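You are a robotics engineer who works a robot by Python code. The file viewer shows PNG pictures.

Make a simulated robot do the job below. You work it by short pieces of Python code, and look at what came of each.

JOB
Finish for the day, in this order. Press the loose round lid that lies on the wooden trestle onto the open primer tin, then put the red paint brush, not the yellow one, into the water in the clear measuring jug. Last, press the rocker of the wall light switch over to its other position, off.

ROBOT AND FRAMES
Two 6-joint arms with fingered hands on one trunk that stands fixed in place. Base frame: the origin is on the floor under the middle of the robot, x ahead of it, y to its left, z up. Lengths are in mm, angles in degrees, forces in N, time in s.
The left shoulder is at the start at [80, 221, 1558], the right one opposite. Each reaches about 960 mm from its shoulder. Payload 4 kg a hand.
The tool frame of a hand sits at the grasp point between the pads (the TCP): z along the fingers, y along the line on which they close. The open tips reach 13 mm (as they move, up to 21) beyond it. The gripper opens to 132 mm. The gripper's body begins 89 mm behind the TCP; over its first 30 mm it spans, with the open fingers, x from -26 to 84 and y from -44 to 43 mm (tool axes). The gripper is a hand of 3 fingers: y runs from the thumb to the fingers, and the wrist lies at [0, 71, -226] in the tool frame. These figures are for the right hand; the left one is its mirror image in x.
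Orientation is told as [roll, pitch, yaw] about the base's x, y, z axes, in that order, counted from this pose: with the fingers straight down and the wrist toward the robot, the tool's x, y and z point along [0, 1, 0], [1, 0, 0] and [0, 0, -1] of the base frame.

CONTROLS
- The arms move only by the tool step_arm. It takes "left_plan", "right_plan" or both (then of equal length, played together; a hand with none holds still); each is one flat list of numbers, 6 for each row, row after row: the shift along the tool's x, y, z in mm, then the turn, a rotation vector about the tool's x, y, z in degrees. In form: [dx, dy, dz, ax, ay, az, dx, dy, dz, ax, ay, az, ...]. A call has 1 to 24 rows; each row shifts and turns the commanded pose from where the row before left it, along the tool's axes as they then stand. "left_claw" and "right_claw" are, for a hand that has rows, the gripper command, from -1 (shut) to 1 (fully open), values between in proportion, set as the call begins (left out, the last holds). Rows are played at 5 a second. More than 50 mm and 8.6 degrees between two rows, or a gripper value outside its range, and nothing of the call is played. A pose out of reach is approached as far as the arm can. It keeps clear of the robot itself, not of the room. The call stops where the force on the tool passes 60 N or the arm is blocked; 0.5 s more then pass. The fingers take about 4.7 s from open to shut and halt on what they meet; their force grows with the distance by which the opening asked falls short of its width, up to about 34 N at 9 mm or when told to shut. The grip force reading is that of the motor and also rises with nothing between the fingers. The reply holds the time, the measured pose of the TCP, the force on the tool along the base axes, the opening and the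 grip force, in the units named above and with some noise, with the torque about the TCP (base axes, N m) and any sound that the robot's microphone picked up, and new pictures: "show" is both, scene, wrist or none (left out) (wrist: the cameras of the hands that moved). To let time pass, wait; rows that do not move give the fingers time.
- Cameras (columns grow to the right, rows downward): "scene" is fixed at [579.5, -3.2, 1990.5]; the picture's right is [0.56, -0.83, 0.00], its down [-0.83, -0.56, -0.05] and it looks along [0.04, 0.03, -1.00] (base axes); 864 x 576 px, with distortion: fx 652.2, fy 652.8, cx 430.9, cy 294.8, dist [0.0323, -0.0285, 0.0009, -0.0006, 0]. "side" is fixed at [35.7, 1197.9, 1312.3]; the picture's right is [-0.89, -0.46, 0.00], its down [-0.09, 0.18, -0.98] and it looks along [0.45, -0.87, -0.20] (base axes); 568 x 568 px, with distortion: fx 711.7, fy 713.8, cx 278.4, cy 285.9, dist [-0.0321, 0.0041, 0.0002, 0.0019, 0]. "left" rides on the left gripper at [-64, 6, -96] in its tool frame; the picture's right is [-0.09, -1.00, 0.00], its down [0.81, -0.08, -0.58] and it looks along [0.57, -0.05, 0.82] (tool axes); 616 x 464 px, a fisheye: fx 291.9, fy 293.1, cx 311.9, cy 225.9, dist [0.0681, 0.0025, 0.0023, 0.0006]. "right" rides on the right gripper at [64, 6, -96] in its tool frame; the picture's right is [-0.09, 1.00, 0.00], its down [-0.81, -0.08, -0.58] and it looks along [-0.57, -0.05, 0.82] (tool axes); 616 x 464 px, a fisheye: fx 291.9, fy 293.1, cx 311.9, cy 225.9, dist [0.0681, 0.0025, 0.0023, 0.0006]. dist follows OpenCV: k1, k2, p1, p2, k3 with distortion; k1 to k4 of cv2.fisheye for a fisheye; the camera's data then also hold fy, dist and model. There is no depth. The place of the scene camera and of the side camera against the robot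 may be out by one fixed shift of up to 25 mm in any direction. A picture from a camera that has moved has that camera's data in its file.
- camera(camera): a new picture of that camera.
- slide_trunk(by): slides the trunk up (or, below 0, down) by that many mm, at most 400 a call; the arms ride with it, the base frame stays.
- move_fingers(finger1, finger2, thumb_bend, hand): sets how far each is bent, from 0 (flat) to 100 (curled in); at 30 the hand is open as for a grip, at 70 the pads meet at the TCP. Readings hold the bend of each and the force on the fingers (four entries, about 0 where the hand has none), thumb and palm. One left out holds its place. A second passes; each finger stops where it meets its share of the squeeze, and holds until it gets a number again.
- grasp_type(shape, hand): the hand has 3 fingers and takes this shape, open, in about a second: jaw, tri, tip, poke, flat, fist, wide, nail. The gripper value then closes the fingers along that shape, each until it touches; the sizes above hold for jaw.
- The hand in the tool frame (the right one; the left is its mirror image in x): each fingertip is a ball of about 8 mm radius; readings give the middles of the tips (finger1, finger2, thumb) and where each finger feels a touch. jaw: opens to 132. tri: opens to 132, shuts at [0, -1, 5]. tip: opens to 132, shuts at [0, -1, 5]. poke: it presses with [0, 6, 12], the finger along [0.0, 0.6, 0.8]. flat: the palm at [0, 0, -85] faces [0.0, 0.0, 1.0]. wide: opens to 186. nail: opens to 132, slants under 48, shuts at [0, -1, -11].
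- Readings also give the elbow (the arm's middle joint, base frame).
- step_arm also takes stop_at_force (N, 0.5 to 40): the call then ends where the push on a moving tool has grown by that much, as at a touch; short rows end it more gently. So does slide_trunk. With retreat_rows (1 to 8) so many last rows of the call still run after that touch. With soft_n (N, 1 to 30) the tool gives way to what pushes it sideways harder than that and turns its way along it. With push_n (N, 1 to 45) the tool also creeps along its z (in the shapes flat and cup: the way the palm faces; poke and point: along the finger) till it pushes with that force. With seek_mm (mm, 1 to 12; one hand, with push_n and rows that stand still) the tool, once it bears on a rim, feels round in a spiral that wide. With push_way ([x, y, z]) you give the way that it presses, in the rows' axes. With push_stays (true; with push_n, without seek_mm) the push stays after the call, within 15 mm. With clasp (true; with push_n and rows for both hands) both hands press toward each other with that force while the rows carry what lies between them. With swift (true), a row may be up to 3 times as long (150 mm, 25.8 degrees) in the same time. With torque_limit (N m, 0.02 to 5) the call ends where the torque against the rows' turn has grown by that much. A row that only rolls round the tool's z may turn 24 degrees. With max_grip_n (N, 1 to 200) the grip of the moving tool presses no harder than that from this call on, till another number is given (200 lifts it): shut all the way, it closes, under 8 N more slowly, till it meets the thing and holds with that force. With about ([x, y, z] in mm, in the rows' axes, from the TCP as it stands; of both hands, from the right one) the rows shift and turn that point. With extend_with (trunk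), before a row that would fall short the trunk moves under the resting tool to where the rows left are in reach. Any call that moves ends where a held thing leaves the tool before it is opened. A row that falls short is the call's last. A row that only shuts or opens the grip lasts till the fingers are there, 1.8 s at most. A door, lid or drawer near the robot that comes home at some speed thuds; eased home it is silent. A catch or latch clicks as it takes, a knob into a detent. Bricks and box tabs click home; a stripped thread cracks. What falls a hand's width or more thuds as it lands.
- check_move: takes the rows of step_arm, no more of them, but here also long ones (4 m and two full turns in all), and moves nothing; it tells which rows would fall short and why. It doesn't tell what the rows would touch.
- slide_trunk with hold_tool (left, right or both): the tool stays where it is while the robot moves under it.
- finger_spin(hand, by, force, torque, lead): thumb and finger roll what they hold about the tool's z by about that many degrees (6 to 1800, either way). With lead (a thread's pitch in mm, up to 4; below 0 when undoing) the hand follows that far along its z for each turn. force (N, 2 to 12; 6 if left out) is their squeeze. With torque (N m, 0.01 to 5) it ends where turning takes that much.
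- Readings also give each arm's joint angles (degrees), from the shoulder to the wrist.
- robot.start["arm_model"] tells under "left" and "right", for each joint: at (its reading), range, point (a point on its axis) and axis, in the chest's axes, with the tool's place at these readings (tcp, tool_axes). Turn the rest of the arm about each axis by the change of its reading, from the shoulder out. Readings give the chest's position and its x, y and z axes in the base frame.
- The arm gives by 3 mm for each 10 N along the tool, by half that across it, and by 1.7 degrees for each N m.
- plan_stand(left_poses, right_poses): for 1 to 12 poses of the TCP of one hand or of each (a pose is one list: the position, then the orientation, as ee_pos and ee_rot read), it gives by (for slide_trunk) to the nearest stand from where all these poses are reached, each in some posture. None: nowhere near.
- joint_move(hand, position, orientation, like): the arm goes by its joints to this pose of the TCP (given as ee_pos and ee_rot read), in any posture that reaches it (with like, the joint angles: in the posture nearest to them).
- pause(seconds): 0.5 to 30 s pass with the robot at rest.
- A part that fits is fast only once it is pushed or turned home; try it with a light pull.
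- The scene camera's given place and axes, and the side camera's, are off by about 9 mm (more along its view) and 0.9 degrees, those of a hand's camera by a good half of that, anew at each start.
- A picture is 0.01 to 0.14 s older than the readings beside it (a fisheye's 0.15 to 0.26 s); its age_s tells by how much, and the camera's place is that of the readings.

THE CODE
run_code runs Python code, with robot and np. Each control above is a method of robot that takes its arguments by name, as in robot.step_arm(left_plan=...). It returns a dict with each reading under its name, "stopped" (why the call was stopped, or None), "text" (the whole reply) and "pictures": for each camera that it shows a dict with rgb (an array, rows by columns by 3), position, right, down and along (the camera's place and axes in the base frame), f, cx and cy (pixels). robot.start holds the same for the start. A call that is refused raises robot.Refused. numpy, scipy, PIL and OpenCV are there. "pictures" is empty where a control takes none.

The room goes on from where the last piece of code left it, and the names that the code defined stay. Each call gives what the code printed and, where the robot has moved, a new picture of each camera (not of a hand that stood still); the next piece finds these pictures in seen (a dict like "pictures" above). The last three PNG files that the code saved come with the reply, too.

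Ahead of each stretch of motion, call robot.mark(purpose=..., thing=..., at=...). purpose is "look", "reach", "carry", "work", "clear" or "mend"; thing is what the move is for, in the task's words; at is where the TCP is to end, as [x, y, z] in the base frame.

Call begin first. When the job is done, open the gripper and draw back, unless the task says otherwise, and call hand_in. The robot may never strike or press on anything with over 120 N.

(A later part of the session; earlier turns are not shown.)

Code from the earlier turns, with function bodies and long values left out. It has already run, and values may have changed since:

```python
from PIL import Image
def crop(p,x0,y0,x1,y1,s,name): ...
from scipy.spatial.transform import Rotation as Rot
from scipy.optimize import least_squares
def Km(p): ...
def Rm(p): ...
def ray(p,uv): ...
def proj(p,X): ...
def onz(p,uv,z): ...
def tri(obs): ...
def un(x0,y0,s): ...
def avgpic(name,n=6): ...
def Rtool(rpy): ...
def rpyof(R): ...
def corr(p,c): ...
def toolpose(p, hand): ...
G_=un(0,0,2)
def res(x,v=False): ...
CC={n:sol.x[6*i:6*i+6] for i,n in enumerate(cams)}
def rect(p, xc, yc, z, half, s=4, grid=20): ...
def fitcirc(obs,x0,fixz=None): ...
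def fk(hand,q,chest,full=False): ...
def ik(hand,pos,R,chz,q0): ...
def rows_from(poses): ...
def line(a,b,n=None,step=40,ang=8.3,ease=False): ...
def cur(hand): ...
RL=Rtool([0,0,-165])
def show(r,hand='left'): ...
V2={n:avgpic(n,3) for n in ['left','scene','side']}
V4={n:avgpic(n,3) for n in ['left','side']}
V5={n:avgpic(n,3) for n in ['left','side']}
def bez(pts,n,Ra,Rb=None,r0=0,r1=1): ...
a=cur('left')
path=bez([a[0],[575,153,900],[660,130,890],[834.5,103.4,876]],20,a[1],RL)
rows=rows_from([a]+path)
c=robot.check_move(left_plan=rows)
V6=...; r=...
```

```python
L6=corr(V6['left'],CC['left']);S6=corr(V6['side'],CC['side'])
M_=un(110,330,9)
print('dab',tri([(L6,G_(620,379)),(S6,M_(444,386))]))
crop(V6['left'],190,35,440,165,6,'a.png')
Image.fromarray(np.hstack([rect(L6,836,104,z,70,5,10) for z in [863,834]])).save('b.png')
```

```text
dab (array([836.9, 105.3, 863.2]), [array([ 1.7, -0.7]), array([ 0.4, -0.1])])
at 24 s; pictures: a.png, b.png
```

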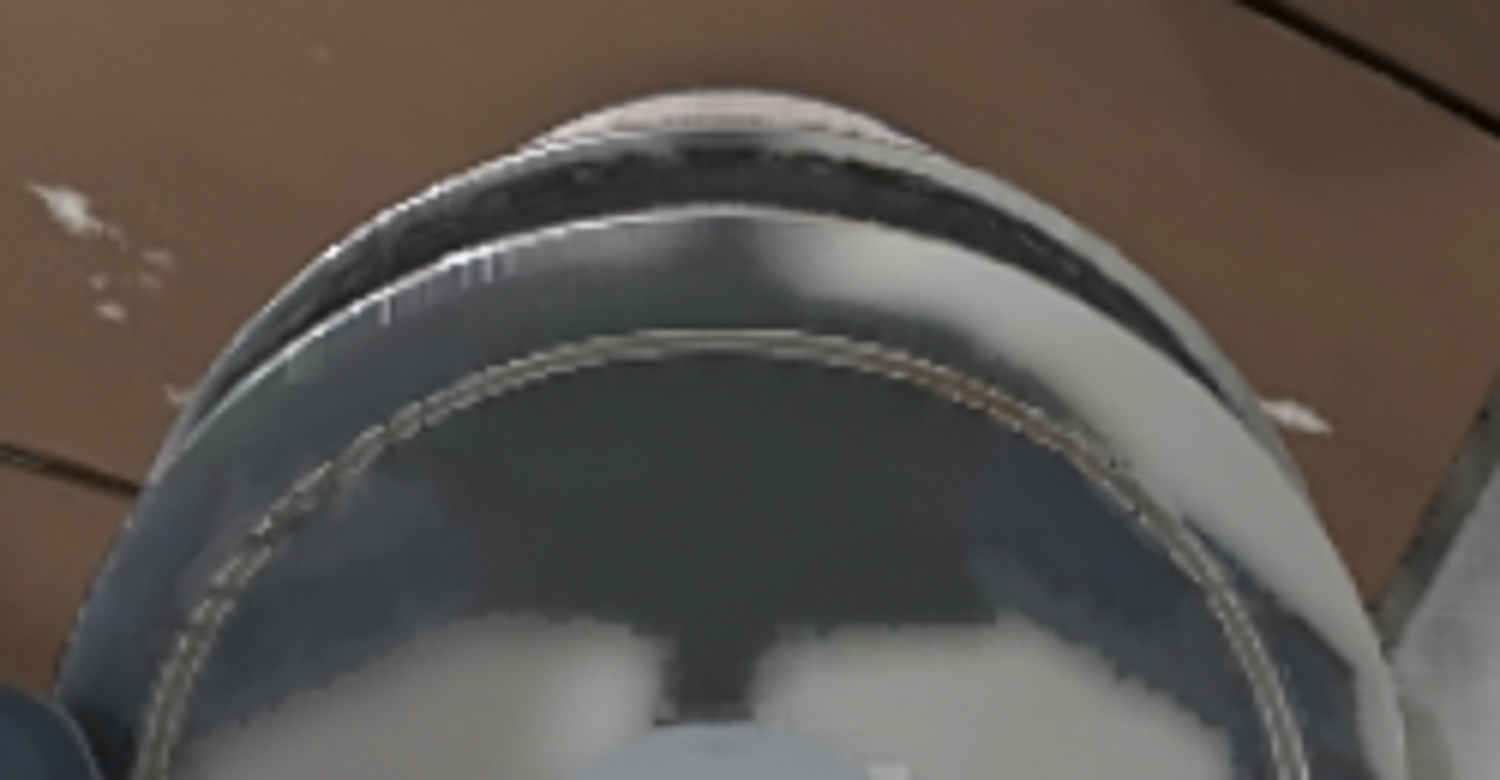

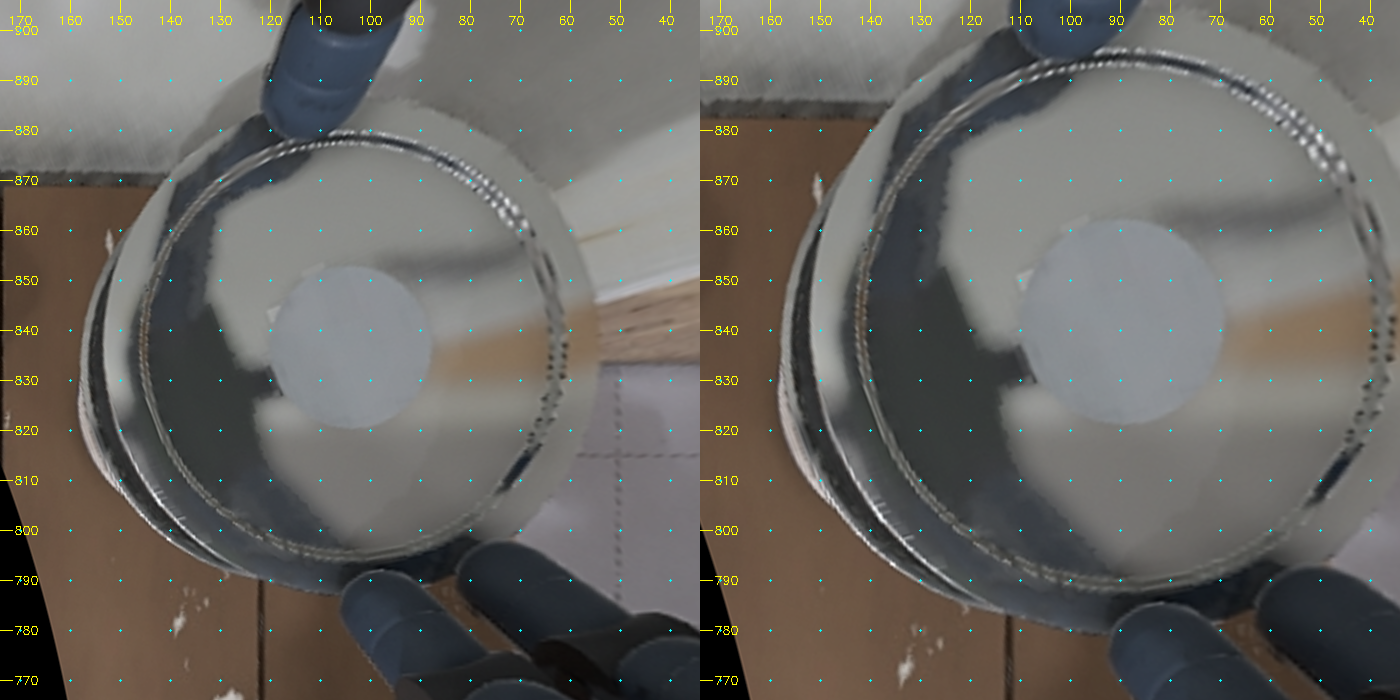

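```python
N_=un(190,35,6)
def cfit(X,r=None):
    X=np.array(X)[:,:2]
    s=least_squares(lambda c:np.linalg.norm(X-c[:2],axis=1)-(c[2] if r is None else r),[836,104,50]);return s.x,np.abs(s.fun).max()
rim=[(200,395),(260,315),(330,250),(420,192),(520,155),(620,133),(720,127),(830,133),(940,157),(1040,205),(1130,267),(1200,335),(1260,410)]
lid=[(190,442),(280,353),(380,290),(480,248),(600,217),(720,207),(850,218),(960,248),(1080,302),(1200,384),(1300,490),(1370,620),(110,560),(70,650)]
for z in [833,835]:
    X=onz(L6,[N_(*u) for u in rim],z);print('rim',z,cfit(X),cfit(X,54))
for z in [862,863,864]:
    X=onz(L6,[N_(*u) for u in lid]+[G_(620,552)],z);print('lid',z,cfit(X))
```

```text
rim 833 (array([837.1, 102.6,  54.9]), np.float64(0.307863493680145)) (array([836.8, 103.5,  50. ]), np.float64(0.4189891398814751))
rim 835 (array([836.8, 103.4,  54.1]), np.float64(0.3034858870565387)) (array([836.8, 103.5,  50. ]), np.float64(0.30038080778706444))
lid 862 (array([837.1, 103.4,  50. ]), np.float64(0.21007425402526536))
lid 863 (array([836.9, 103.9,  49.6]), np.float64(0.20819277595032304))
lid 864 (array([836.7, 104.3,  49.2]), np.float64(0.2063112982200721))
at 24 s; pictures: none, as the robot has not moved
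```

```python
rows=[]
for d in [8,8,4,2,2,2,2,2,2,2]: rows+=[0,0,d,0,0,0]
r=robot.step_arm(left_plan=rows,stop_at_force=3); show(r)
V7={n:avgpic(n,4) for n in ['left','side']}
print(cur('left')[0],rpyof(cur('left')[1]))
crop(V7['left'],150,20,470,320,4,'a.png')
crop(V7['side'],110,330,220,430,9,'b.png')
Image.fromarray(rect(corr(V7['left'],CC['left']),836,104,836,70,6,10)).save('c.png')
```

```text
stopped: stopped in row 7 (left hand): the force on the tool changed by as much as was asked; the commanded pose now lies on the row's line, as far along as the tool got
t: 25.8
left_ee_pos: [835.5, 102.2, 852.8]
left_ee_rot: [0.0, 0.1, -164.9]
left_contact_force: [0.5, -0.1, 0.1]
left_ft_torque: [0.0, -0.01, -0.02]
left_finger_gap: 78.7
left_finger_force: 8.0
left_shape: jaw
left_bend: [46.0, 45.0, 47.0]
left_finger forces: [3.8, 4.4, 0.0, 0.0, 6.9, 0.0]
left_fingertips: [[-11.9, 47.9, 5.2], [11.9, 48.9, 4.7], [-0.7, -47.5, 3.6]]
left_touch: [[-8.0, 49.2, 12.9], [7.9, 50.2, 13.7], [-4.8, -51.5, 13.1]]
left_joint angles: [-11.3, 64.2, 0.0, 37.5, -18.4, -65.7, -151.6]
left_elbow: [427.7, 155.3, 1049.5]
left joints allow a turn about the tool's z of: [10.0, -20.0]
trunk travel left (down, up): [-431.0, 409.0]
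chest position: [4.9, -0.4, 1177.9]
stopped in row 7 (left hand): the force on the tool changed by as much as was asked; the commanded pose now lies on the row's line, as far along as the tool got
[836.7 102.1 853.4] [  -0.     0.1 -164.9]
at 26 s; pictures: scene, left, side, a.png, b.png, c.png
```

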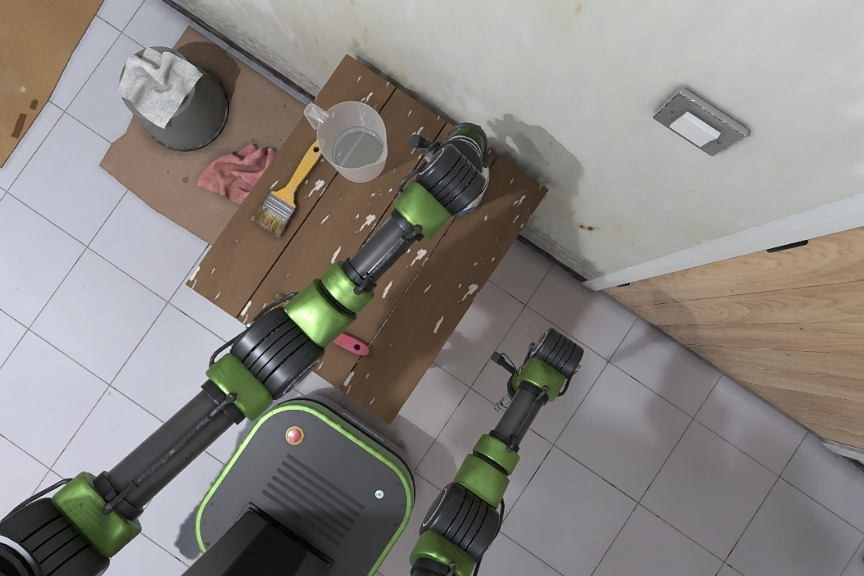

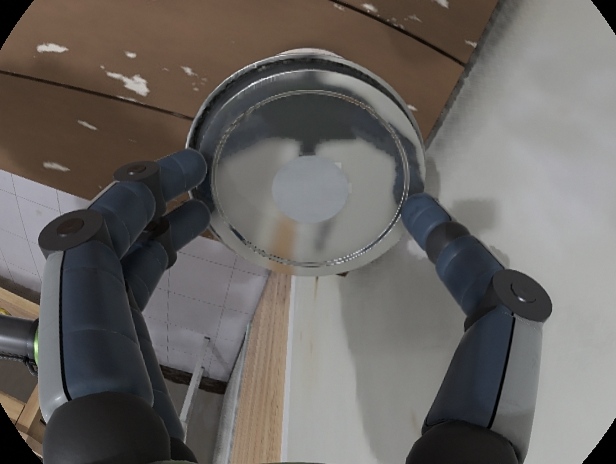

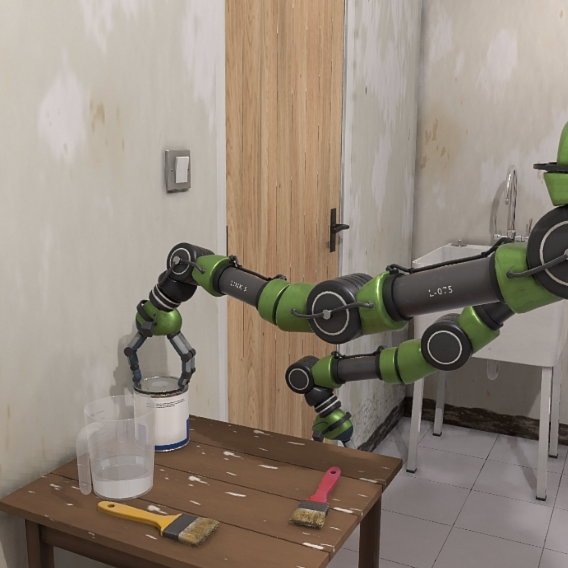

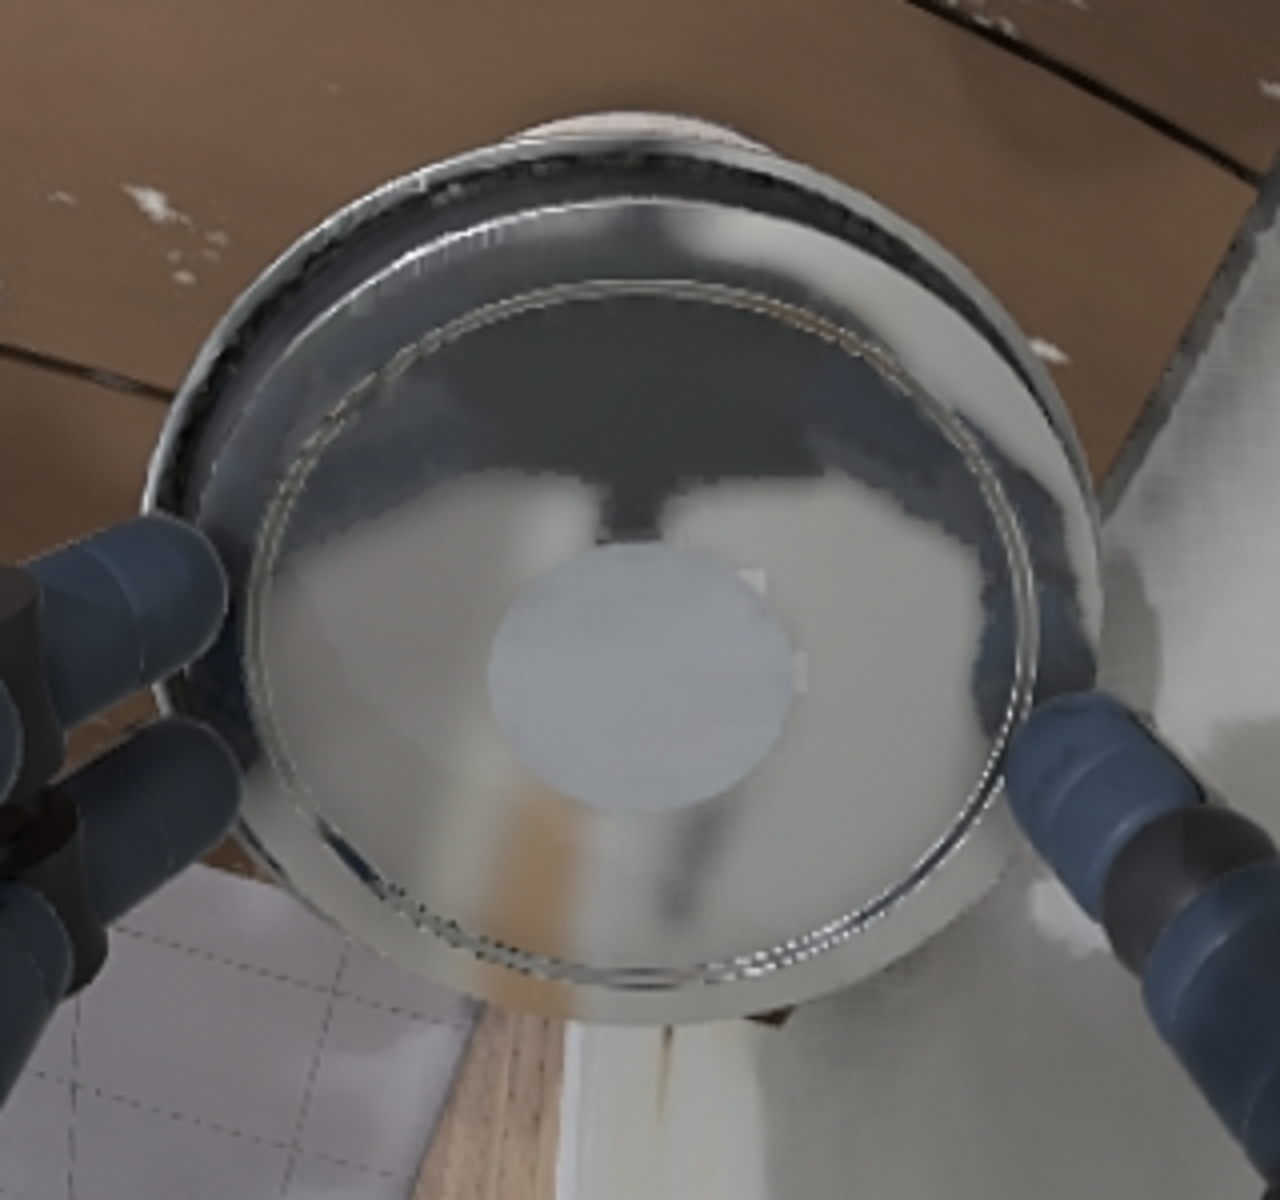

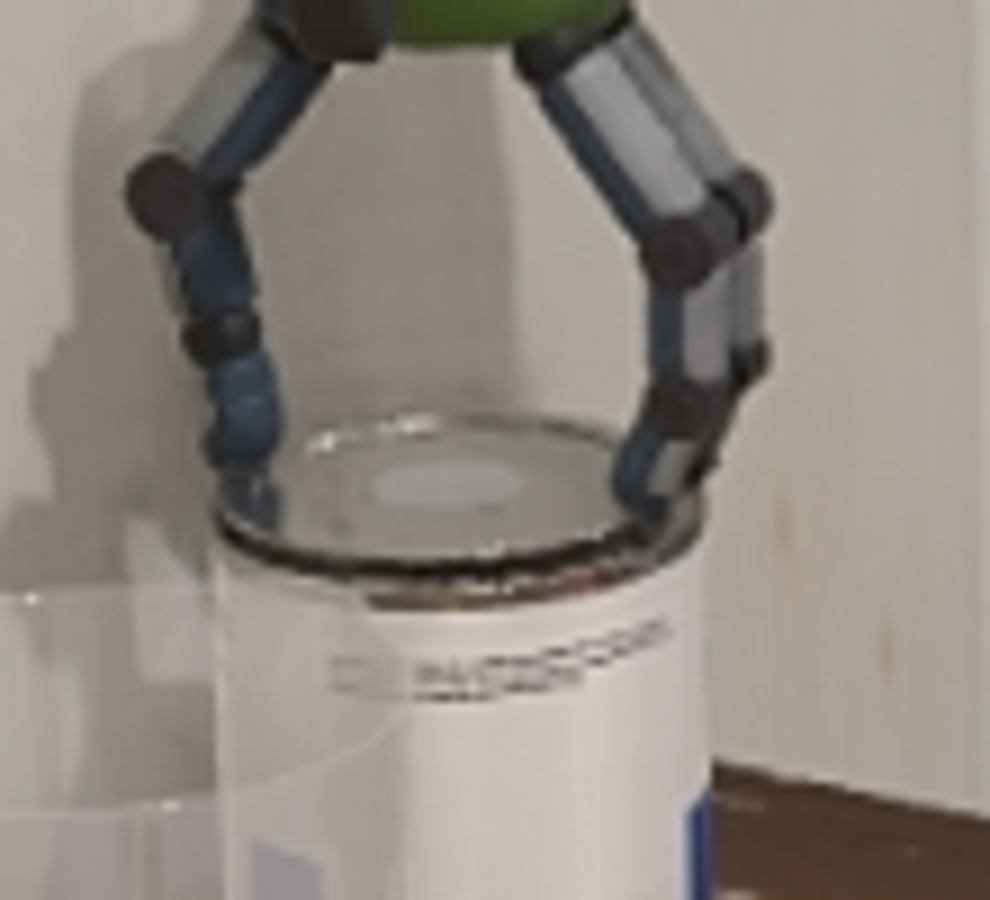

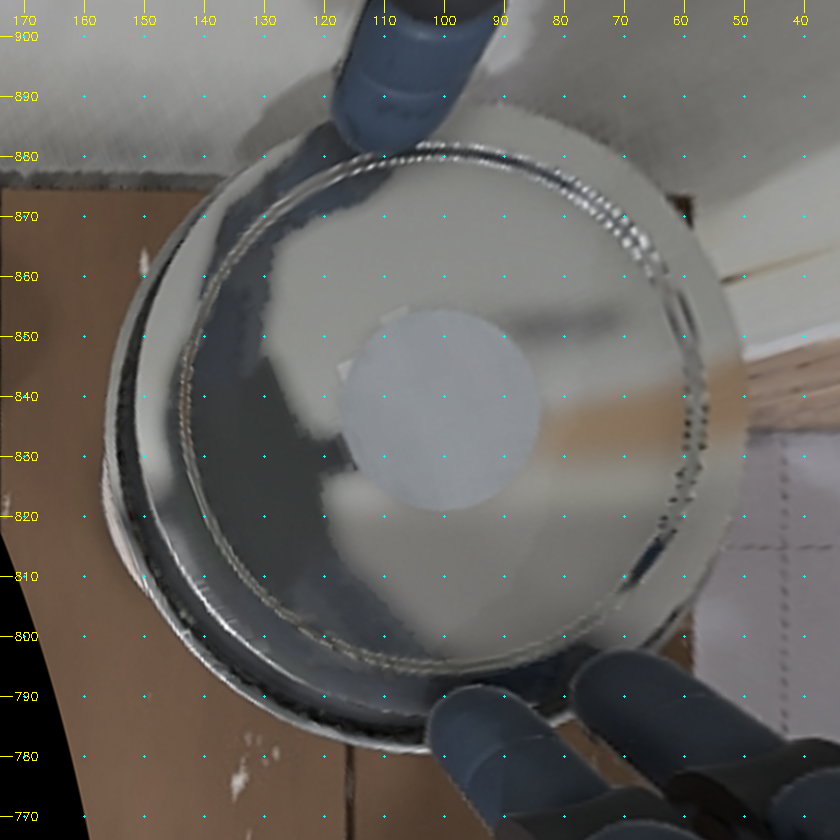

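```python
O_=un(150,20,4);L7=corr(V7['left'],CC['left'])
rim=[(141,505),(172,400),(230,320),(300,250),(400,186),(500,147),(630,132),(780,153),(900,212),(1000,300),(1060,385),(1093,470),(160,705),(250,850)]
for z in [833,835,836]:
    X=onz(L7,[O_(*u) for u in rim],z);print('rim',z,cfit(X))
for z in [838,839,840]:
    X=onz(L7,[N_(*u) for u in lid]+[G_(620,552)],z);print('lid',z,cfit(X))
crop(V7['side'],128,365,196,405,18,'a.png')
crop(V2['side'],128,365,196,405,18,'b.png')
```

```text
rim 833 (array([835.1, 101.6,  55. ]), np.float64(0.6949901024012561))
rim 835 (array([834.8, 102.6,  54.1]), np.float64(0.68308521898593))
rim 836 (array([834.6, 103. ,  53.6]), np.float64(0.6771327773597022))
lid 838 (array([837.6, 101.5,  50.1]), np.float64(0.20963745465885353))
lid 839 (array([837.4, 102. ,  49.7]), np.float64(0.20776161460383236))
lid 840 (array([837.2, 102.5,  49.2]), np.float64(0.205885785518106))
at 26 s; pictures: a.png, b.png
```

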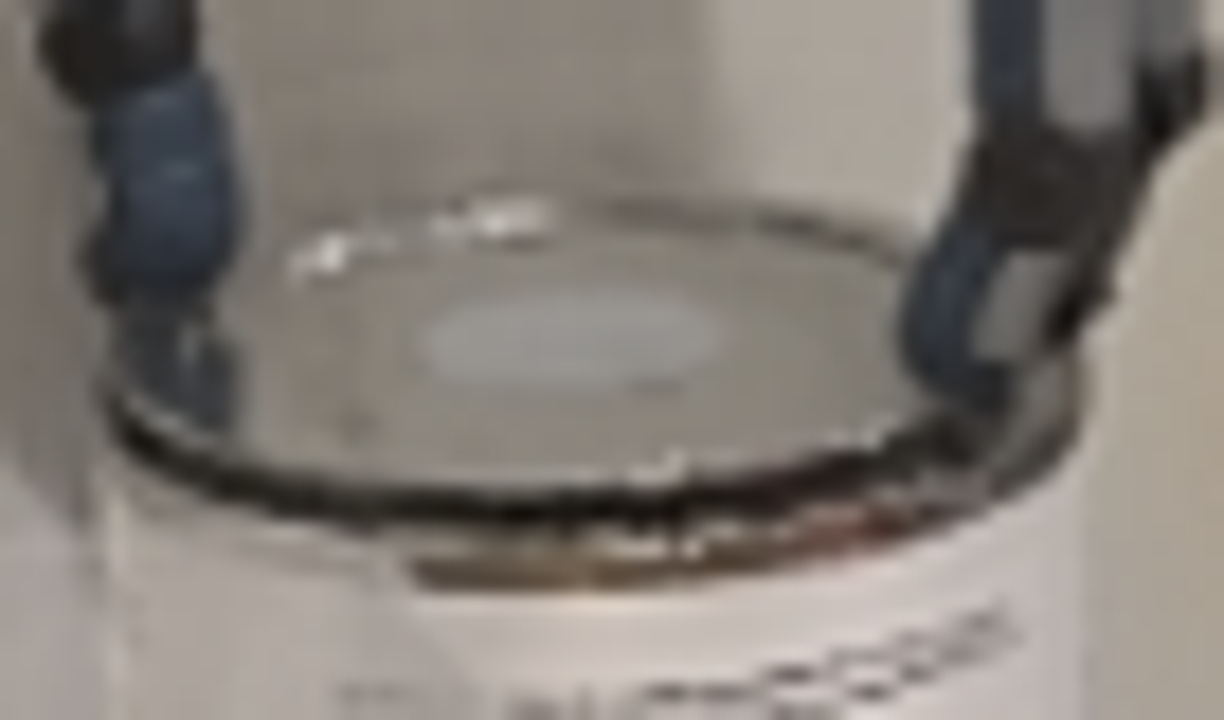

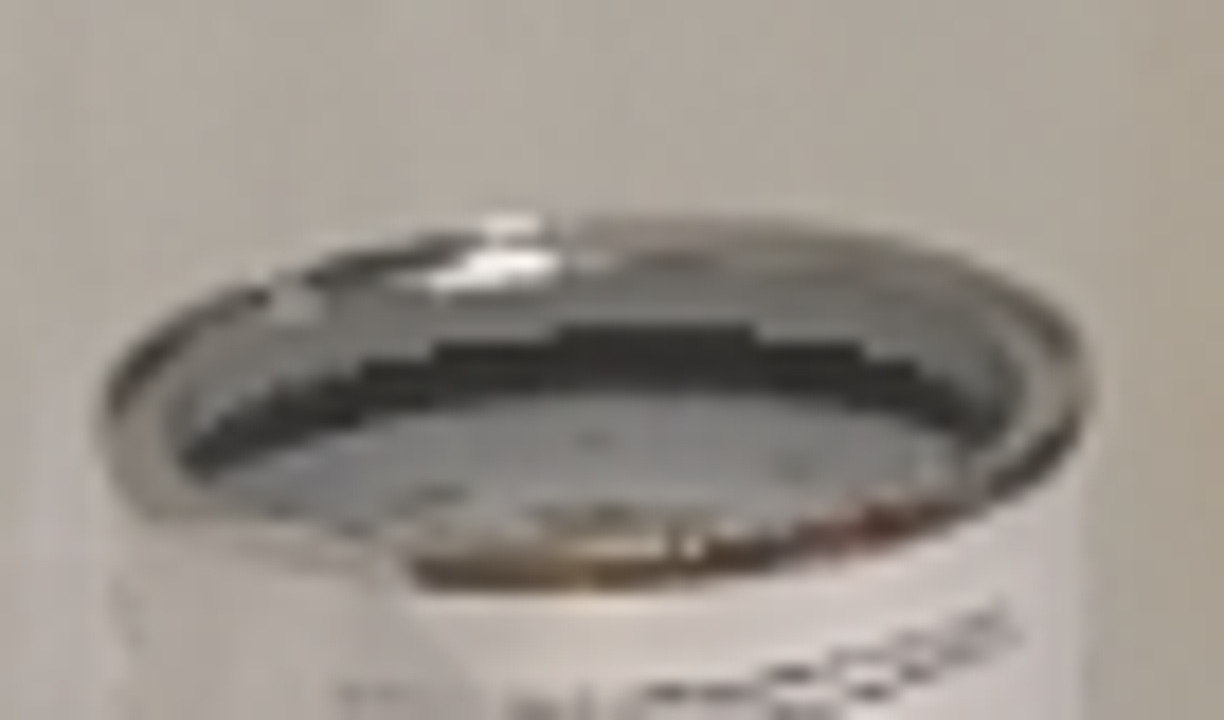

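```python
robot.mark(purpose='work',thing='lid on the primer tin',at=[833.5,102.5,850])
d=RL.T@np.array([-2.5,0.3,0])
r=robot.step_arm(left_plan=[float(d[0]),float(d[1]),0,0,0,0]); 
r=robot.step_arm(left_plan=[0]*6*5,push_n=6); show(r)
V8={n:avgpic(n,4) for n in ['left','side']}
print(cur('left')[0],rpyof(cur('left')[1]))
crop(V8['left'],150,20,470,320,4,'a.png')
crop(V8['side'],128,365,196,405,18,'b.png')
Image.fromarray(rect(corr(V8['left'],CC['left']),836,104,836,70,6,10)).save('c.png')
```

```text
stopped: None
t: 27.6
left_ee_pos: [833.2, 102.4, 853.6]
left_ee_rot: [0.1, 0.1, -164.9]
left_contact_force: [-0.9, -1.5, 5.1]
left_mean force: [0.79, -0.8, 3.93]
left_ft_torque: [-0.1, 0.15, 0.02]
left_finger_gap: 78.7
left_finger_force: 7.8
left_shape: jaw
left_bend: [46.0, 45.0, 47.0]
left_finger forces: [4.7, 5.4, 0.0, 0.0, 7.5, 0.1]
left_fingertips: [[-11.9, 47.9, 5.2], [11.9, 48.9, 4.7], [-0.7, -47.5, 3.6]]
left_touch: [[-8.6, 49.9, 13.2], [7.8, 50.1, 12.9], [-5.2, -51.5, 13.1]]
left_joint angles: [-11.3, 63.4, 0.0, 39.1, -18.2, -66.4, -151.8]
left_elbow: [424.3, 151.3, 1042.8]
left joints allow a turn about the tool's z of: [10.0, -20.0]
trunk travel left (down, up): [-431.0, 409.0]
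chest position: [4.0, -0.6, 1177.8]
[834.3 102.2 853.4] [  -0.1    0.3 -164.9]
at 28 s; pictures: scene, left, side, a.png, b.png, c.png
```

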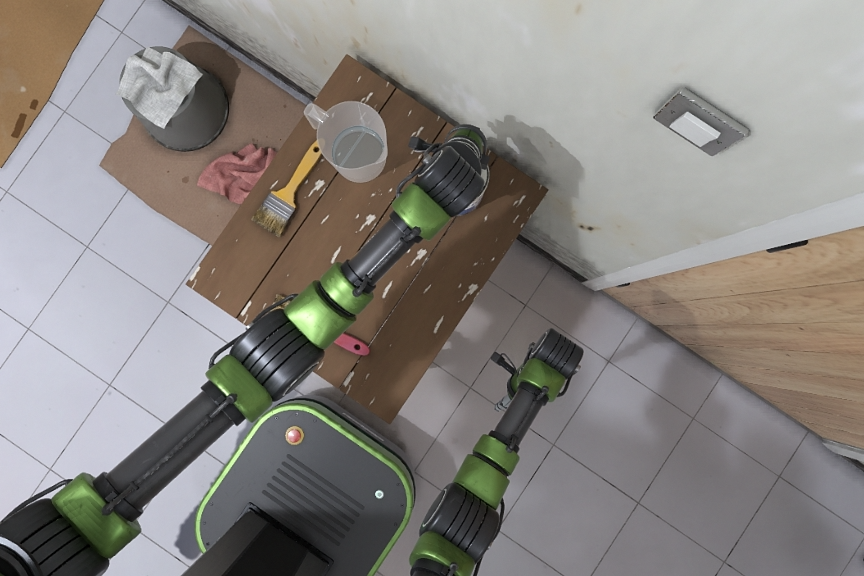

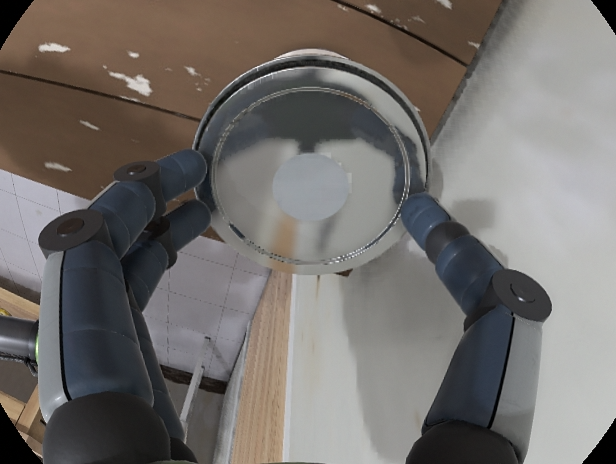

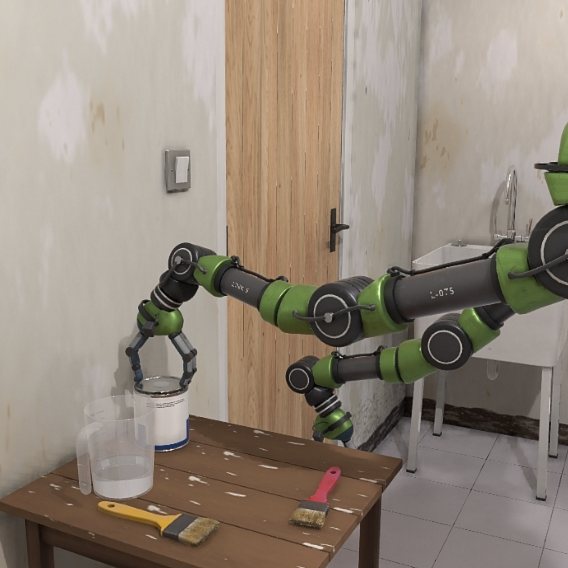

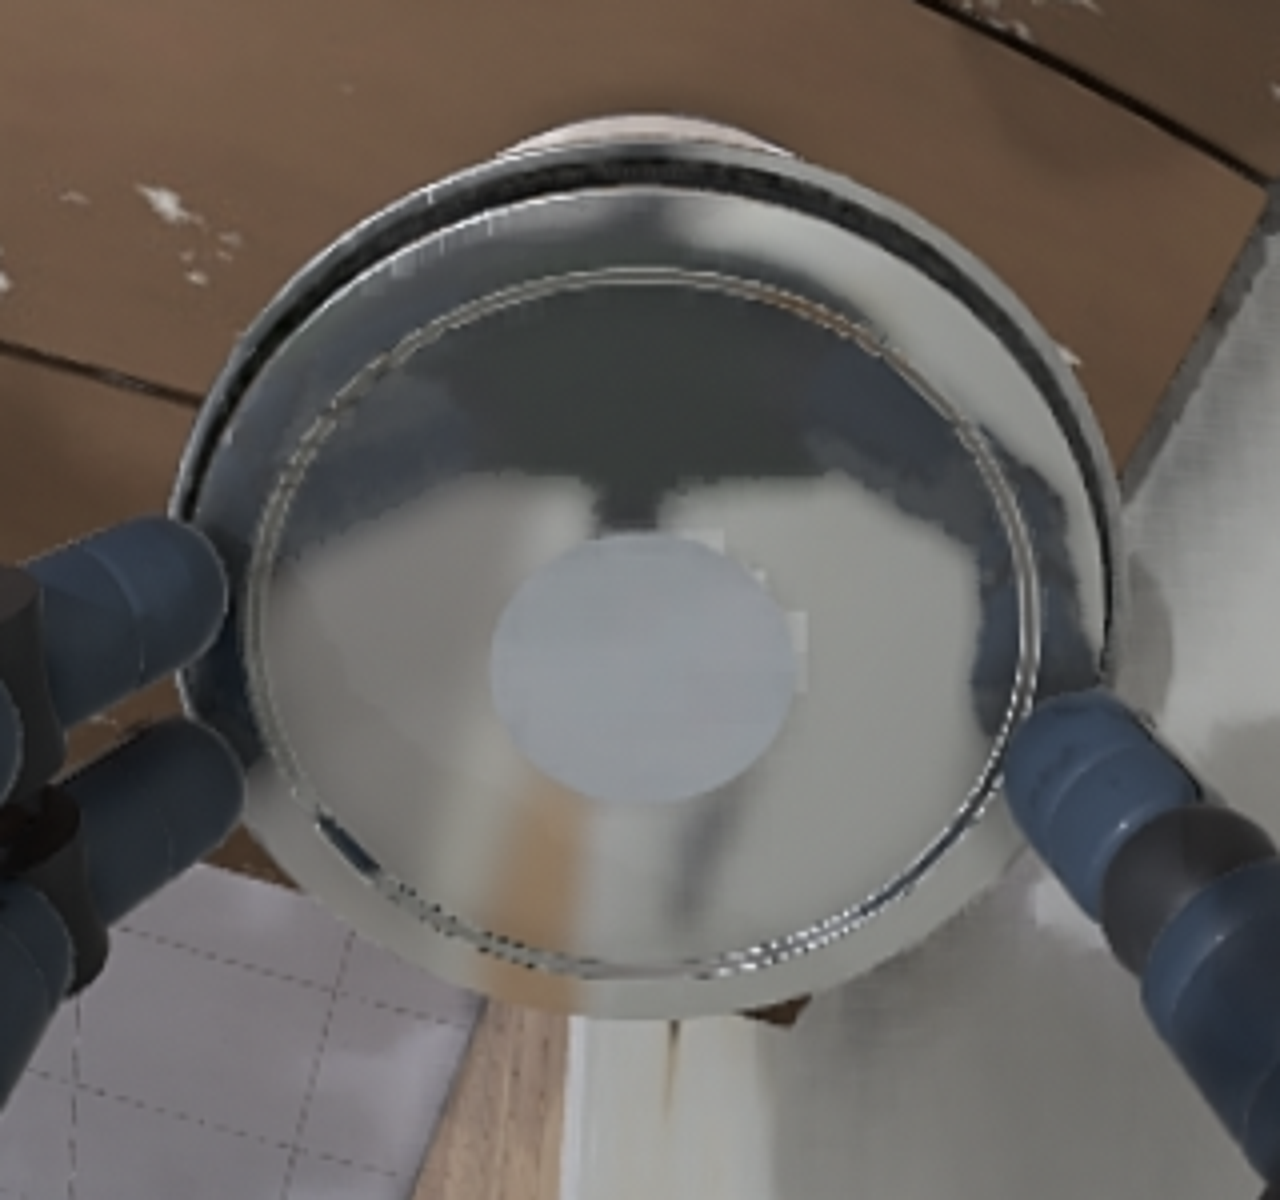

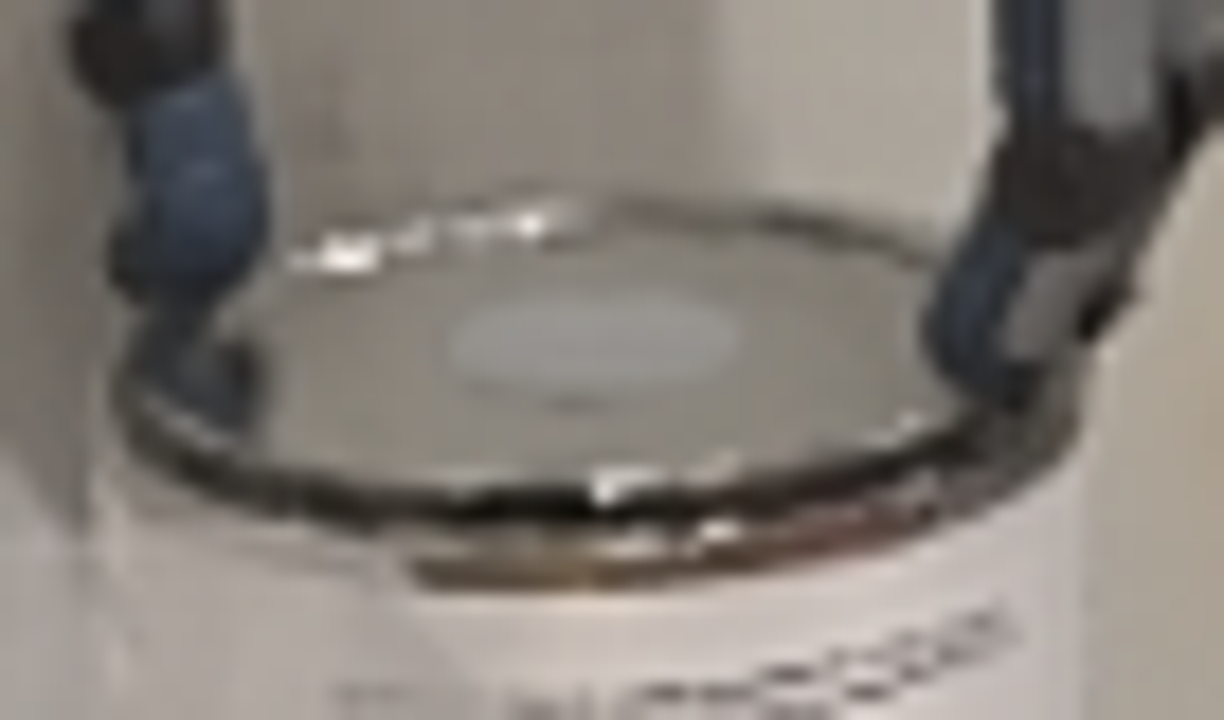

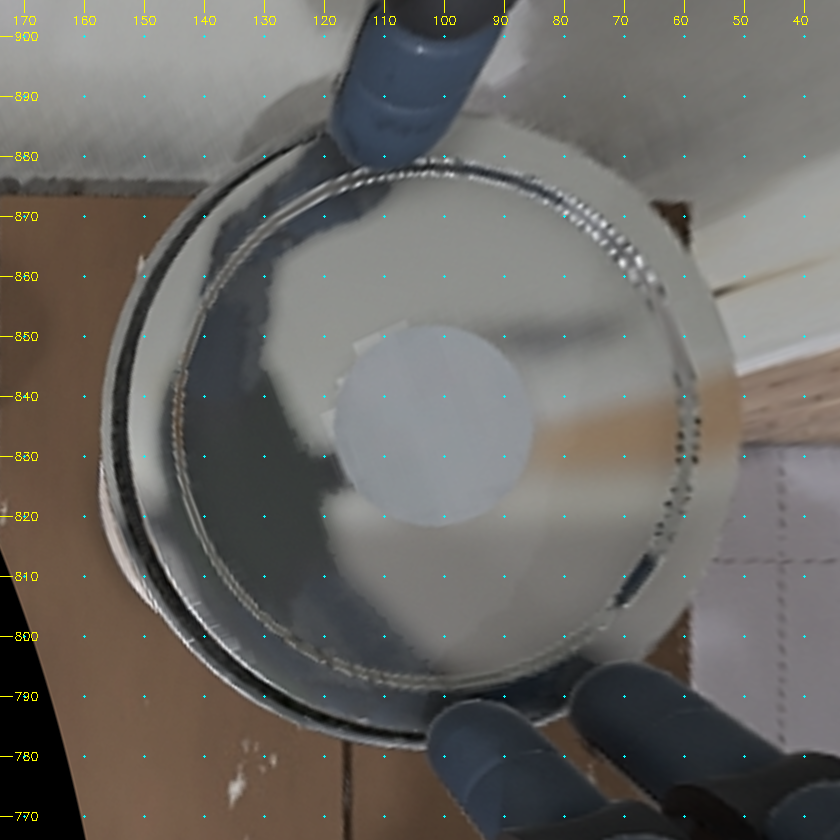

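```python
r=robot.step_arm(left_plan=[0]*6*10,push_n=40); show(r)
V9={n:avgpic(n,4) for n in ['left','side']}
print(cur('left')[0],rpyof(cur('left')[1]))
crop(V9['left'],150,20,470,320,4,'a.png')
crop(V9['side'],128,365,196,405,18,'b.png')
```

```text
stopped: None
t: 29.8
left_ee_pos: [834.4, 102.0, 850.7]
left_ee_rot: [0.3, 0.4, -165.0]
left_contact_force: [-1.6, 0.3, 39.7]
left_mean force: [-1.3, 0.03, 30.3]
left_ft_torque: [-0.11, 0.63, -0.01]
left_finger_gap: 76.8
left_finger_force: 8.5
left_shape: jaw
left_bend: [45.0, 45.0, 48.0]
left_finger forces: [15.5, 13.9, 0.0, 0.1, 16.3, 0.0]
left_fingertips: [[-12.5, 49.0, 5.0], [12.2, 50.3, 4.1], [-0.7, -47.5, 3.6]]
left_touch: [[-11.5, 50.5, 10.5], [9.5, 50.0, 11.8], [-1.4, -49.2, 11.2]]
left_joint angles: [-11.1, 64.8, 0.0, 35.2, -18.3, -63.8, -151.1]
left_elbow: [429.5, 152.3, 1051.0]
left joints allow a turn about the tool's z of: [10.0, -20.0]
trunk travel left (down, up): [-431.0, 409.0]
chest position: [-1.0, -1.2, 1178.2]
heard: snap
[834.8 102.7 849.8] [   0.2    0.4 -165. ]
at 30 s; pictures: scene, side, a.png, b.png
```

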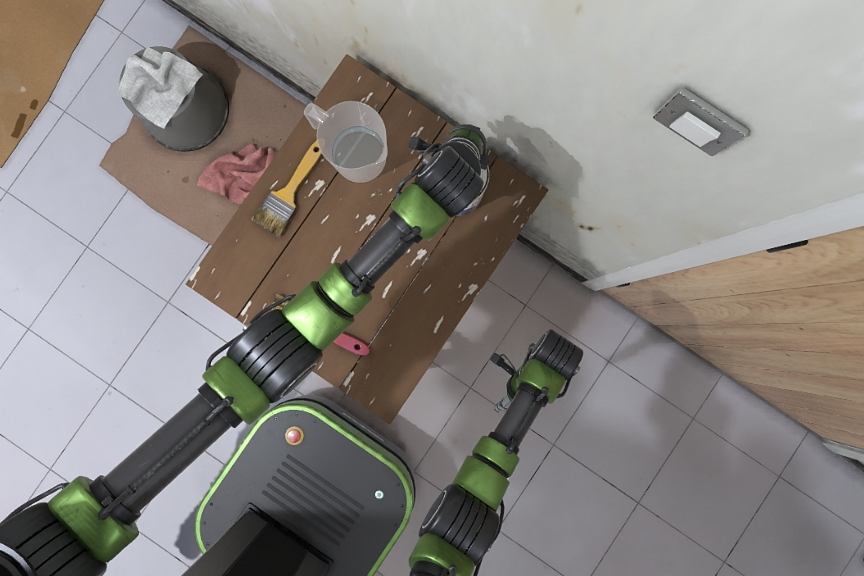

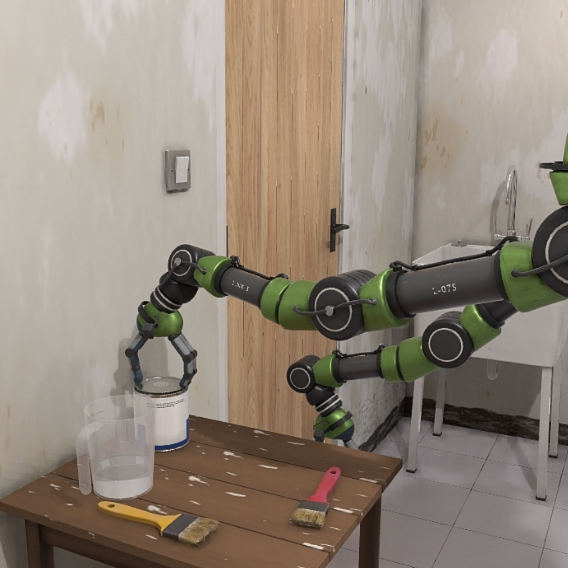

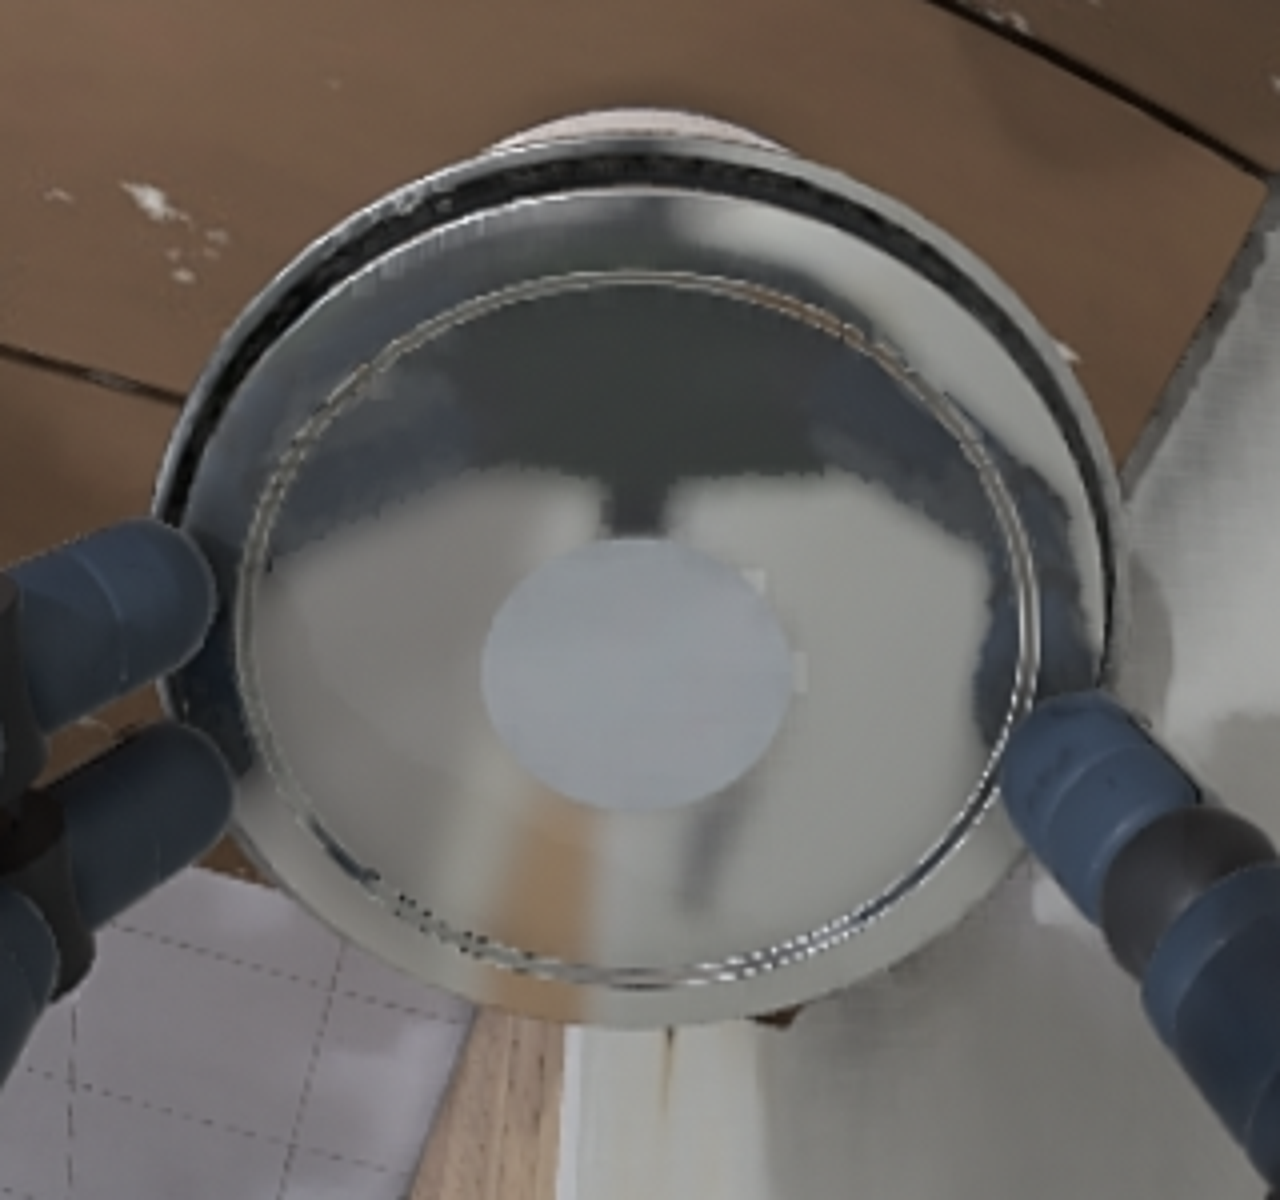

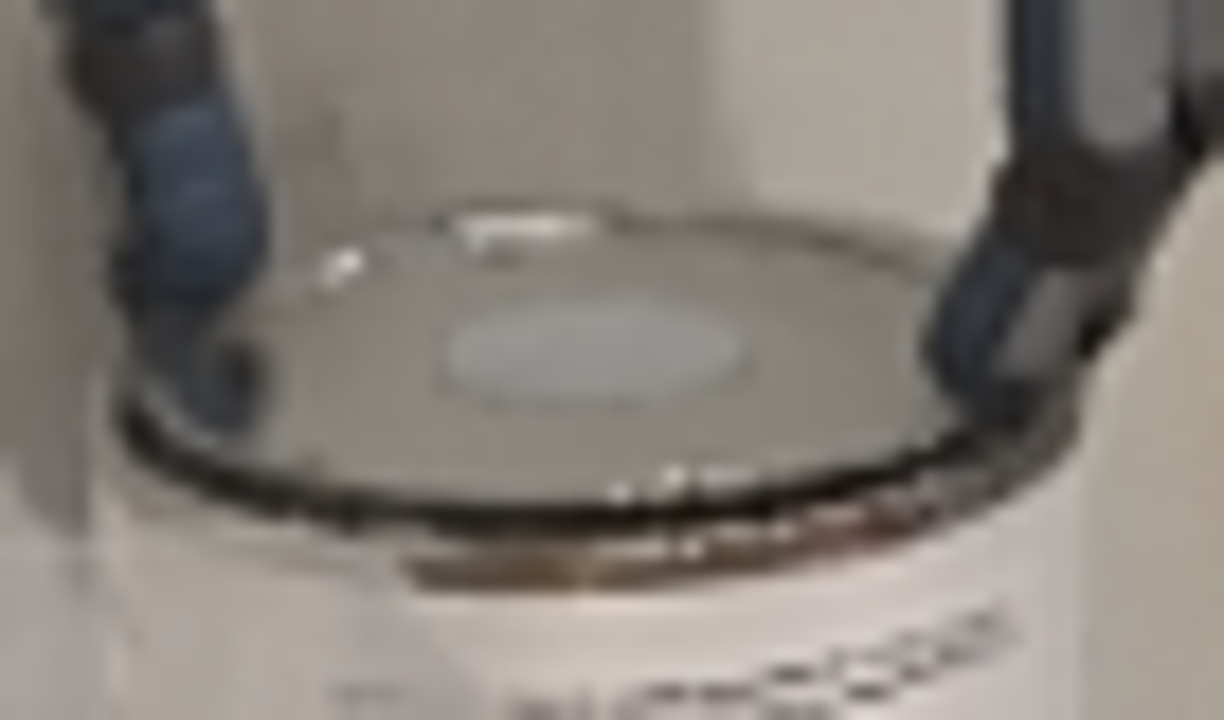

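```python
r=robot.step_arm(left_plan=[0,0,-4,0,0,0]*3); show(r)
fz=r['left_contact_force'][2]
if fz>-2:
    d=(fz+3)*0.33
    r=robot.step_arm(left_plan=[0,0,-float(d),0,0,0]+[0]*12); show(r)
V10={n:avgpic(n,4) for n in ['left','side']}
print(cur('left')[0],rpyof(cur('left')[1]))
crop(V10['left'],150,20,470,320,4,'a.png')
crop(V10['side'],128,365,196,405,18,'b.png')
```

```text
stopped: None
t: 30.8
left_ee_pos: [833.5, 101.8, 850.5]
left_ee_rot: [0.2, 0.1, -165.1]
left_contact_force: [2.3, 0.1, 22.7]
left_ft_torque: [-0.11, 0.37, 0.0]
left_finger_gap: 76.8
left_finger_force: 7.8
left_shape: jaw
left_bend: [46.0, 45.0, 48.0]
left_finger forces: [11.3, 9.9, 0.0, 0.0, 15.1, 0.0]
left_fingertips: [[-12.5, 49.0, 5.0], [11.9, 48.8, 3.7], [-0.7, -47.5, 3.6]]
left_touch: [[-10.2, 49.5, 12.7], [10.3, 48.8, 12.2], [-1.7, -50.3, 11.6]]
left_joint angles: [-11.2, 63.9, 0.0, 37.4, -18.0, -65.3, -151.5]
left_elbow: [426.4, 155.2, 1048.2]
left joints allow a turn about the tool's z of: [10.0, -20.0]
trunk travel left (down, up): [-431.0, 409.0]
chest position: [2.0, -1.0, 1178.0]
stopped: None
t: 31.4
left_ee_pos: [833.0, 101.7, 850.9]
left_ee_rot: [0.2, -0.3, -164.9]
left_contact_force: [2.0, -0.7, 8.8]
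left_mean force: [0.96, 0.0, 10.81]
left_ft_torque: [-0.07, 0.23, 0.01]
left_finger_gap: 77.6
left_finger_force: 8.2
left_shape: jaw
left_bend: [46.0, 46.0, 47.0]
left_finger forces: [7.9, 7.6, 0.1, 0.0, 12.1, 0.0]
left_fingertips: [[-11.9, 47.7, 4.0], [12.0, 47.5, 5.1], [-0.1, -49.1, 4.0]]
left_touch: [[-9.5, 49.1, 11.7], [8.8, 49.3, 12.3], [-2.3, -51.2, 12.3]]
left_joint angles: [-11.2, 63.6, 0.0, 38.5, -17.9, -66.1, -151.7]
left_elbow: [423.4, 147.9, 1043.4]
left joints allow a turn about the tool's z of: [10.0, -20.0]
trunk travel left (down, up): [-431.0, 409.0]
chest position: [3.5, -1.3, 1177.6]
[834.8 101.6 852. ] [   0.2   -0.  -165. ]
at 31 s; pictures: scene, side, a.png, b.png
```

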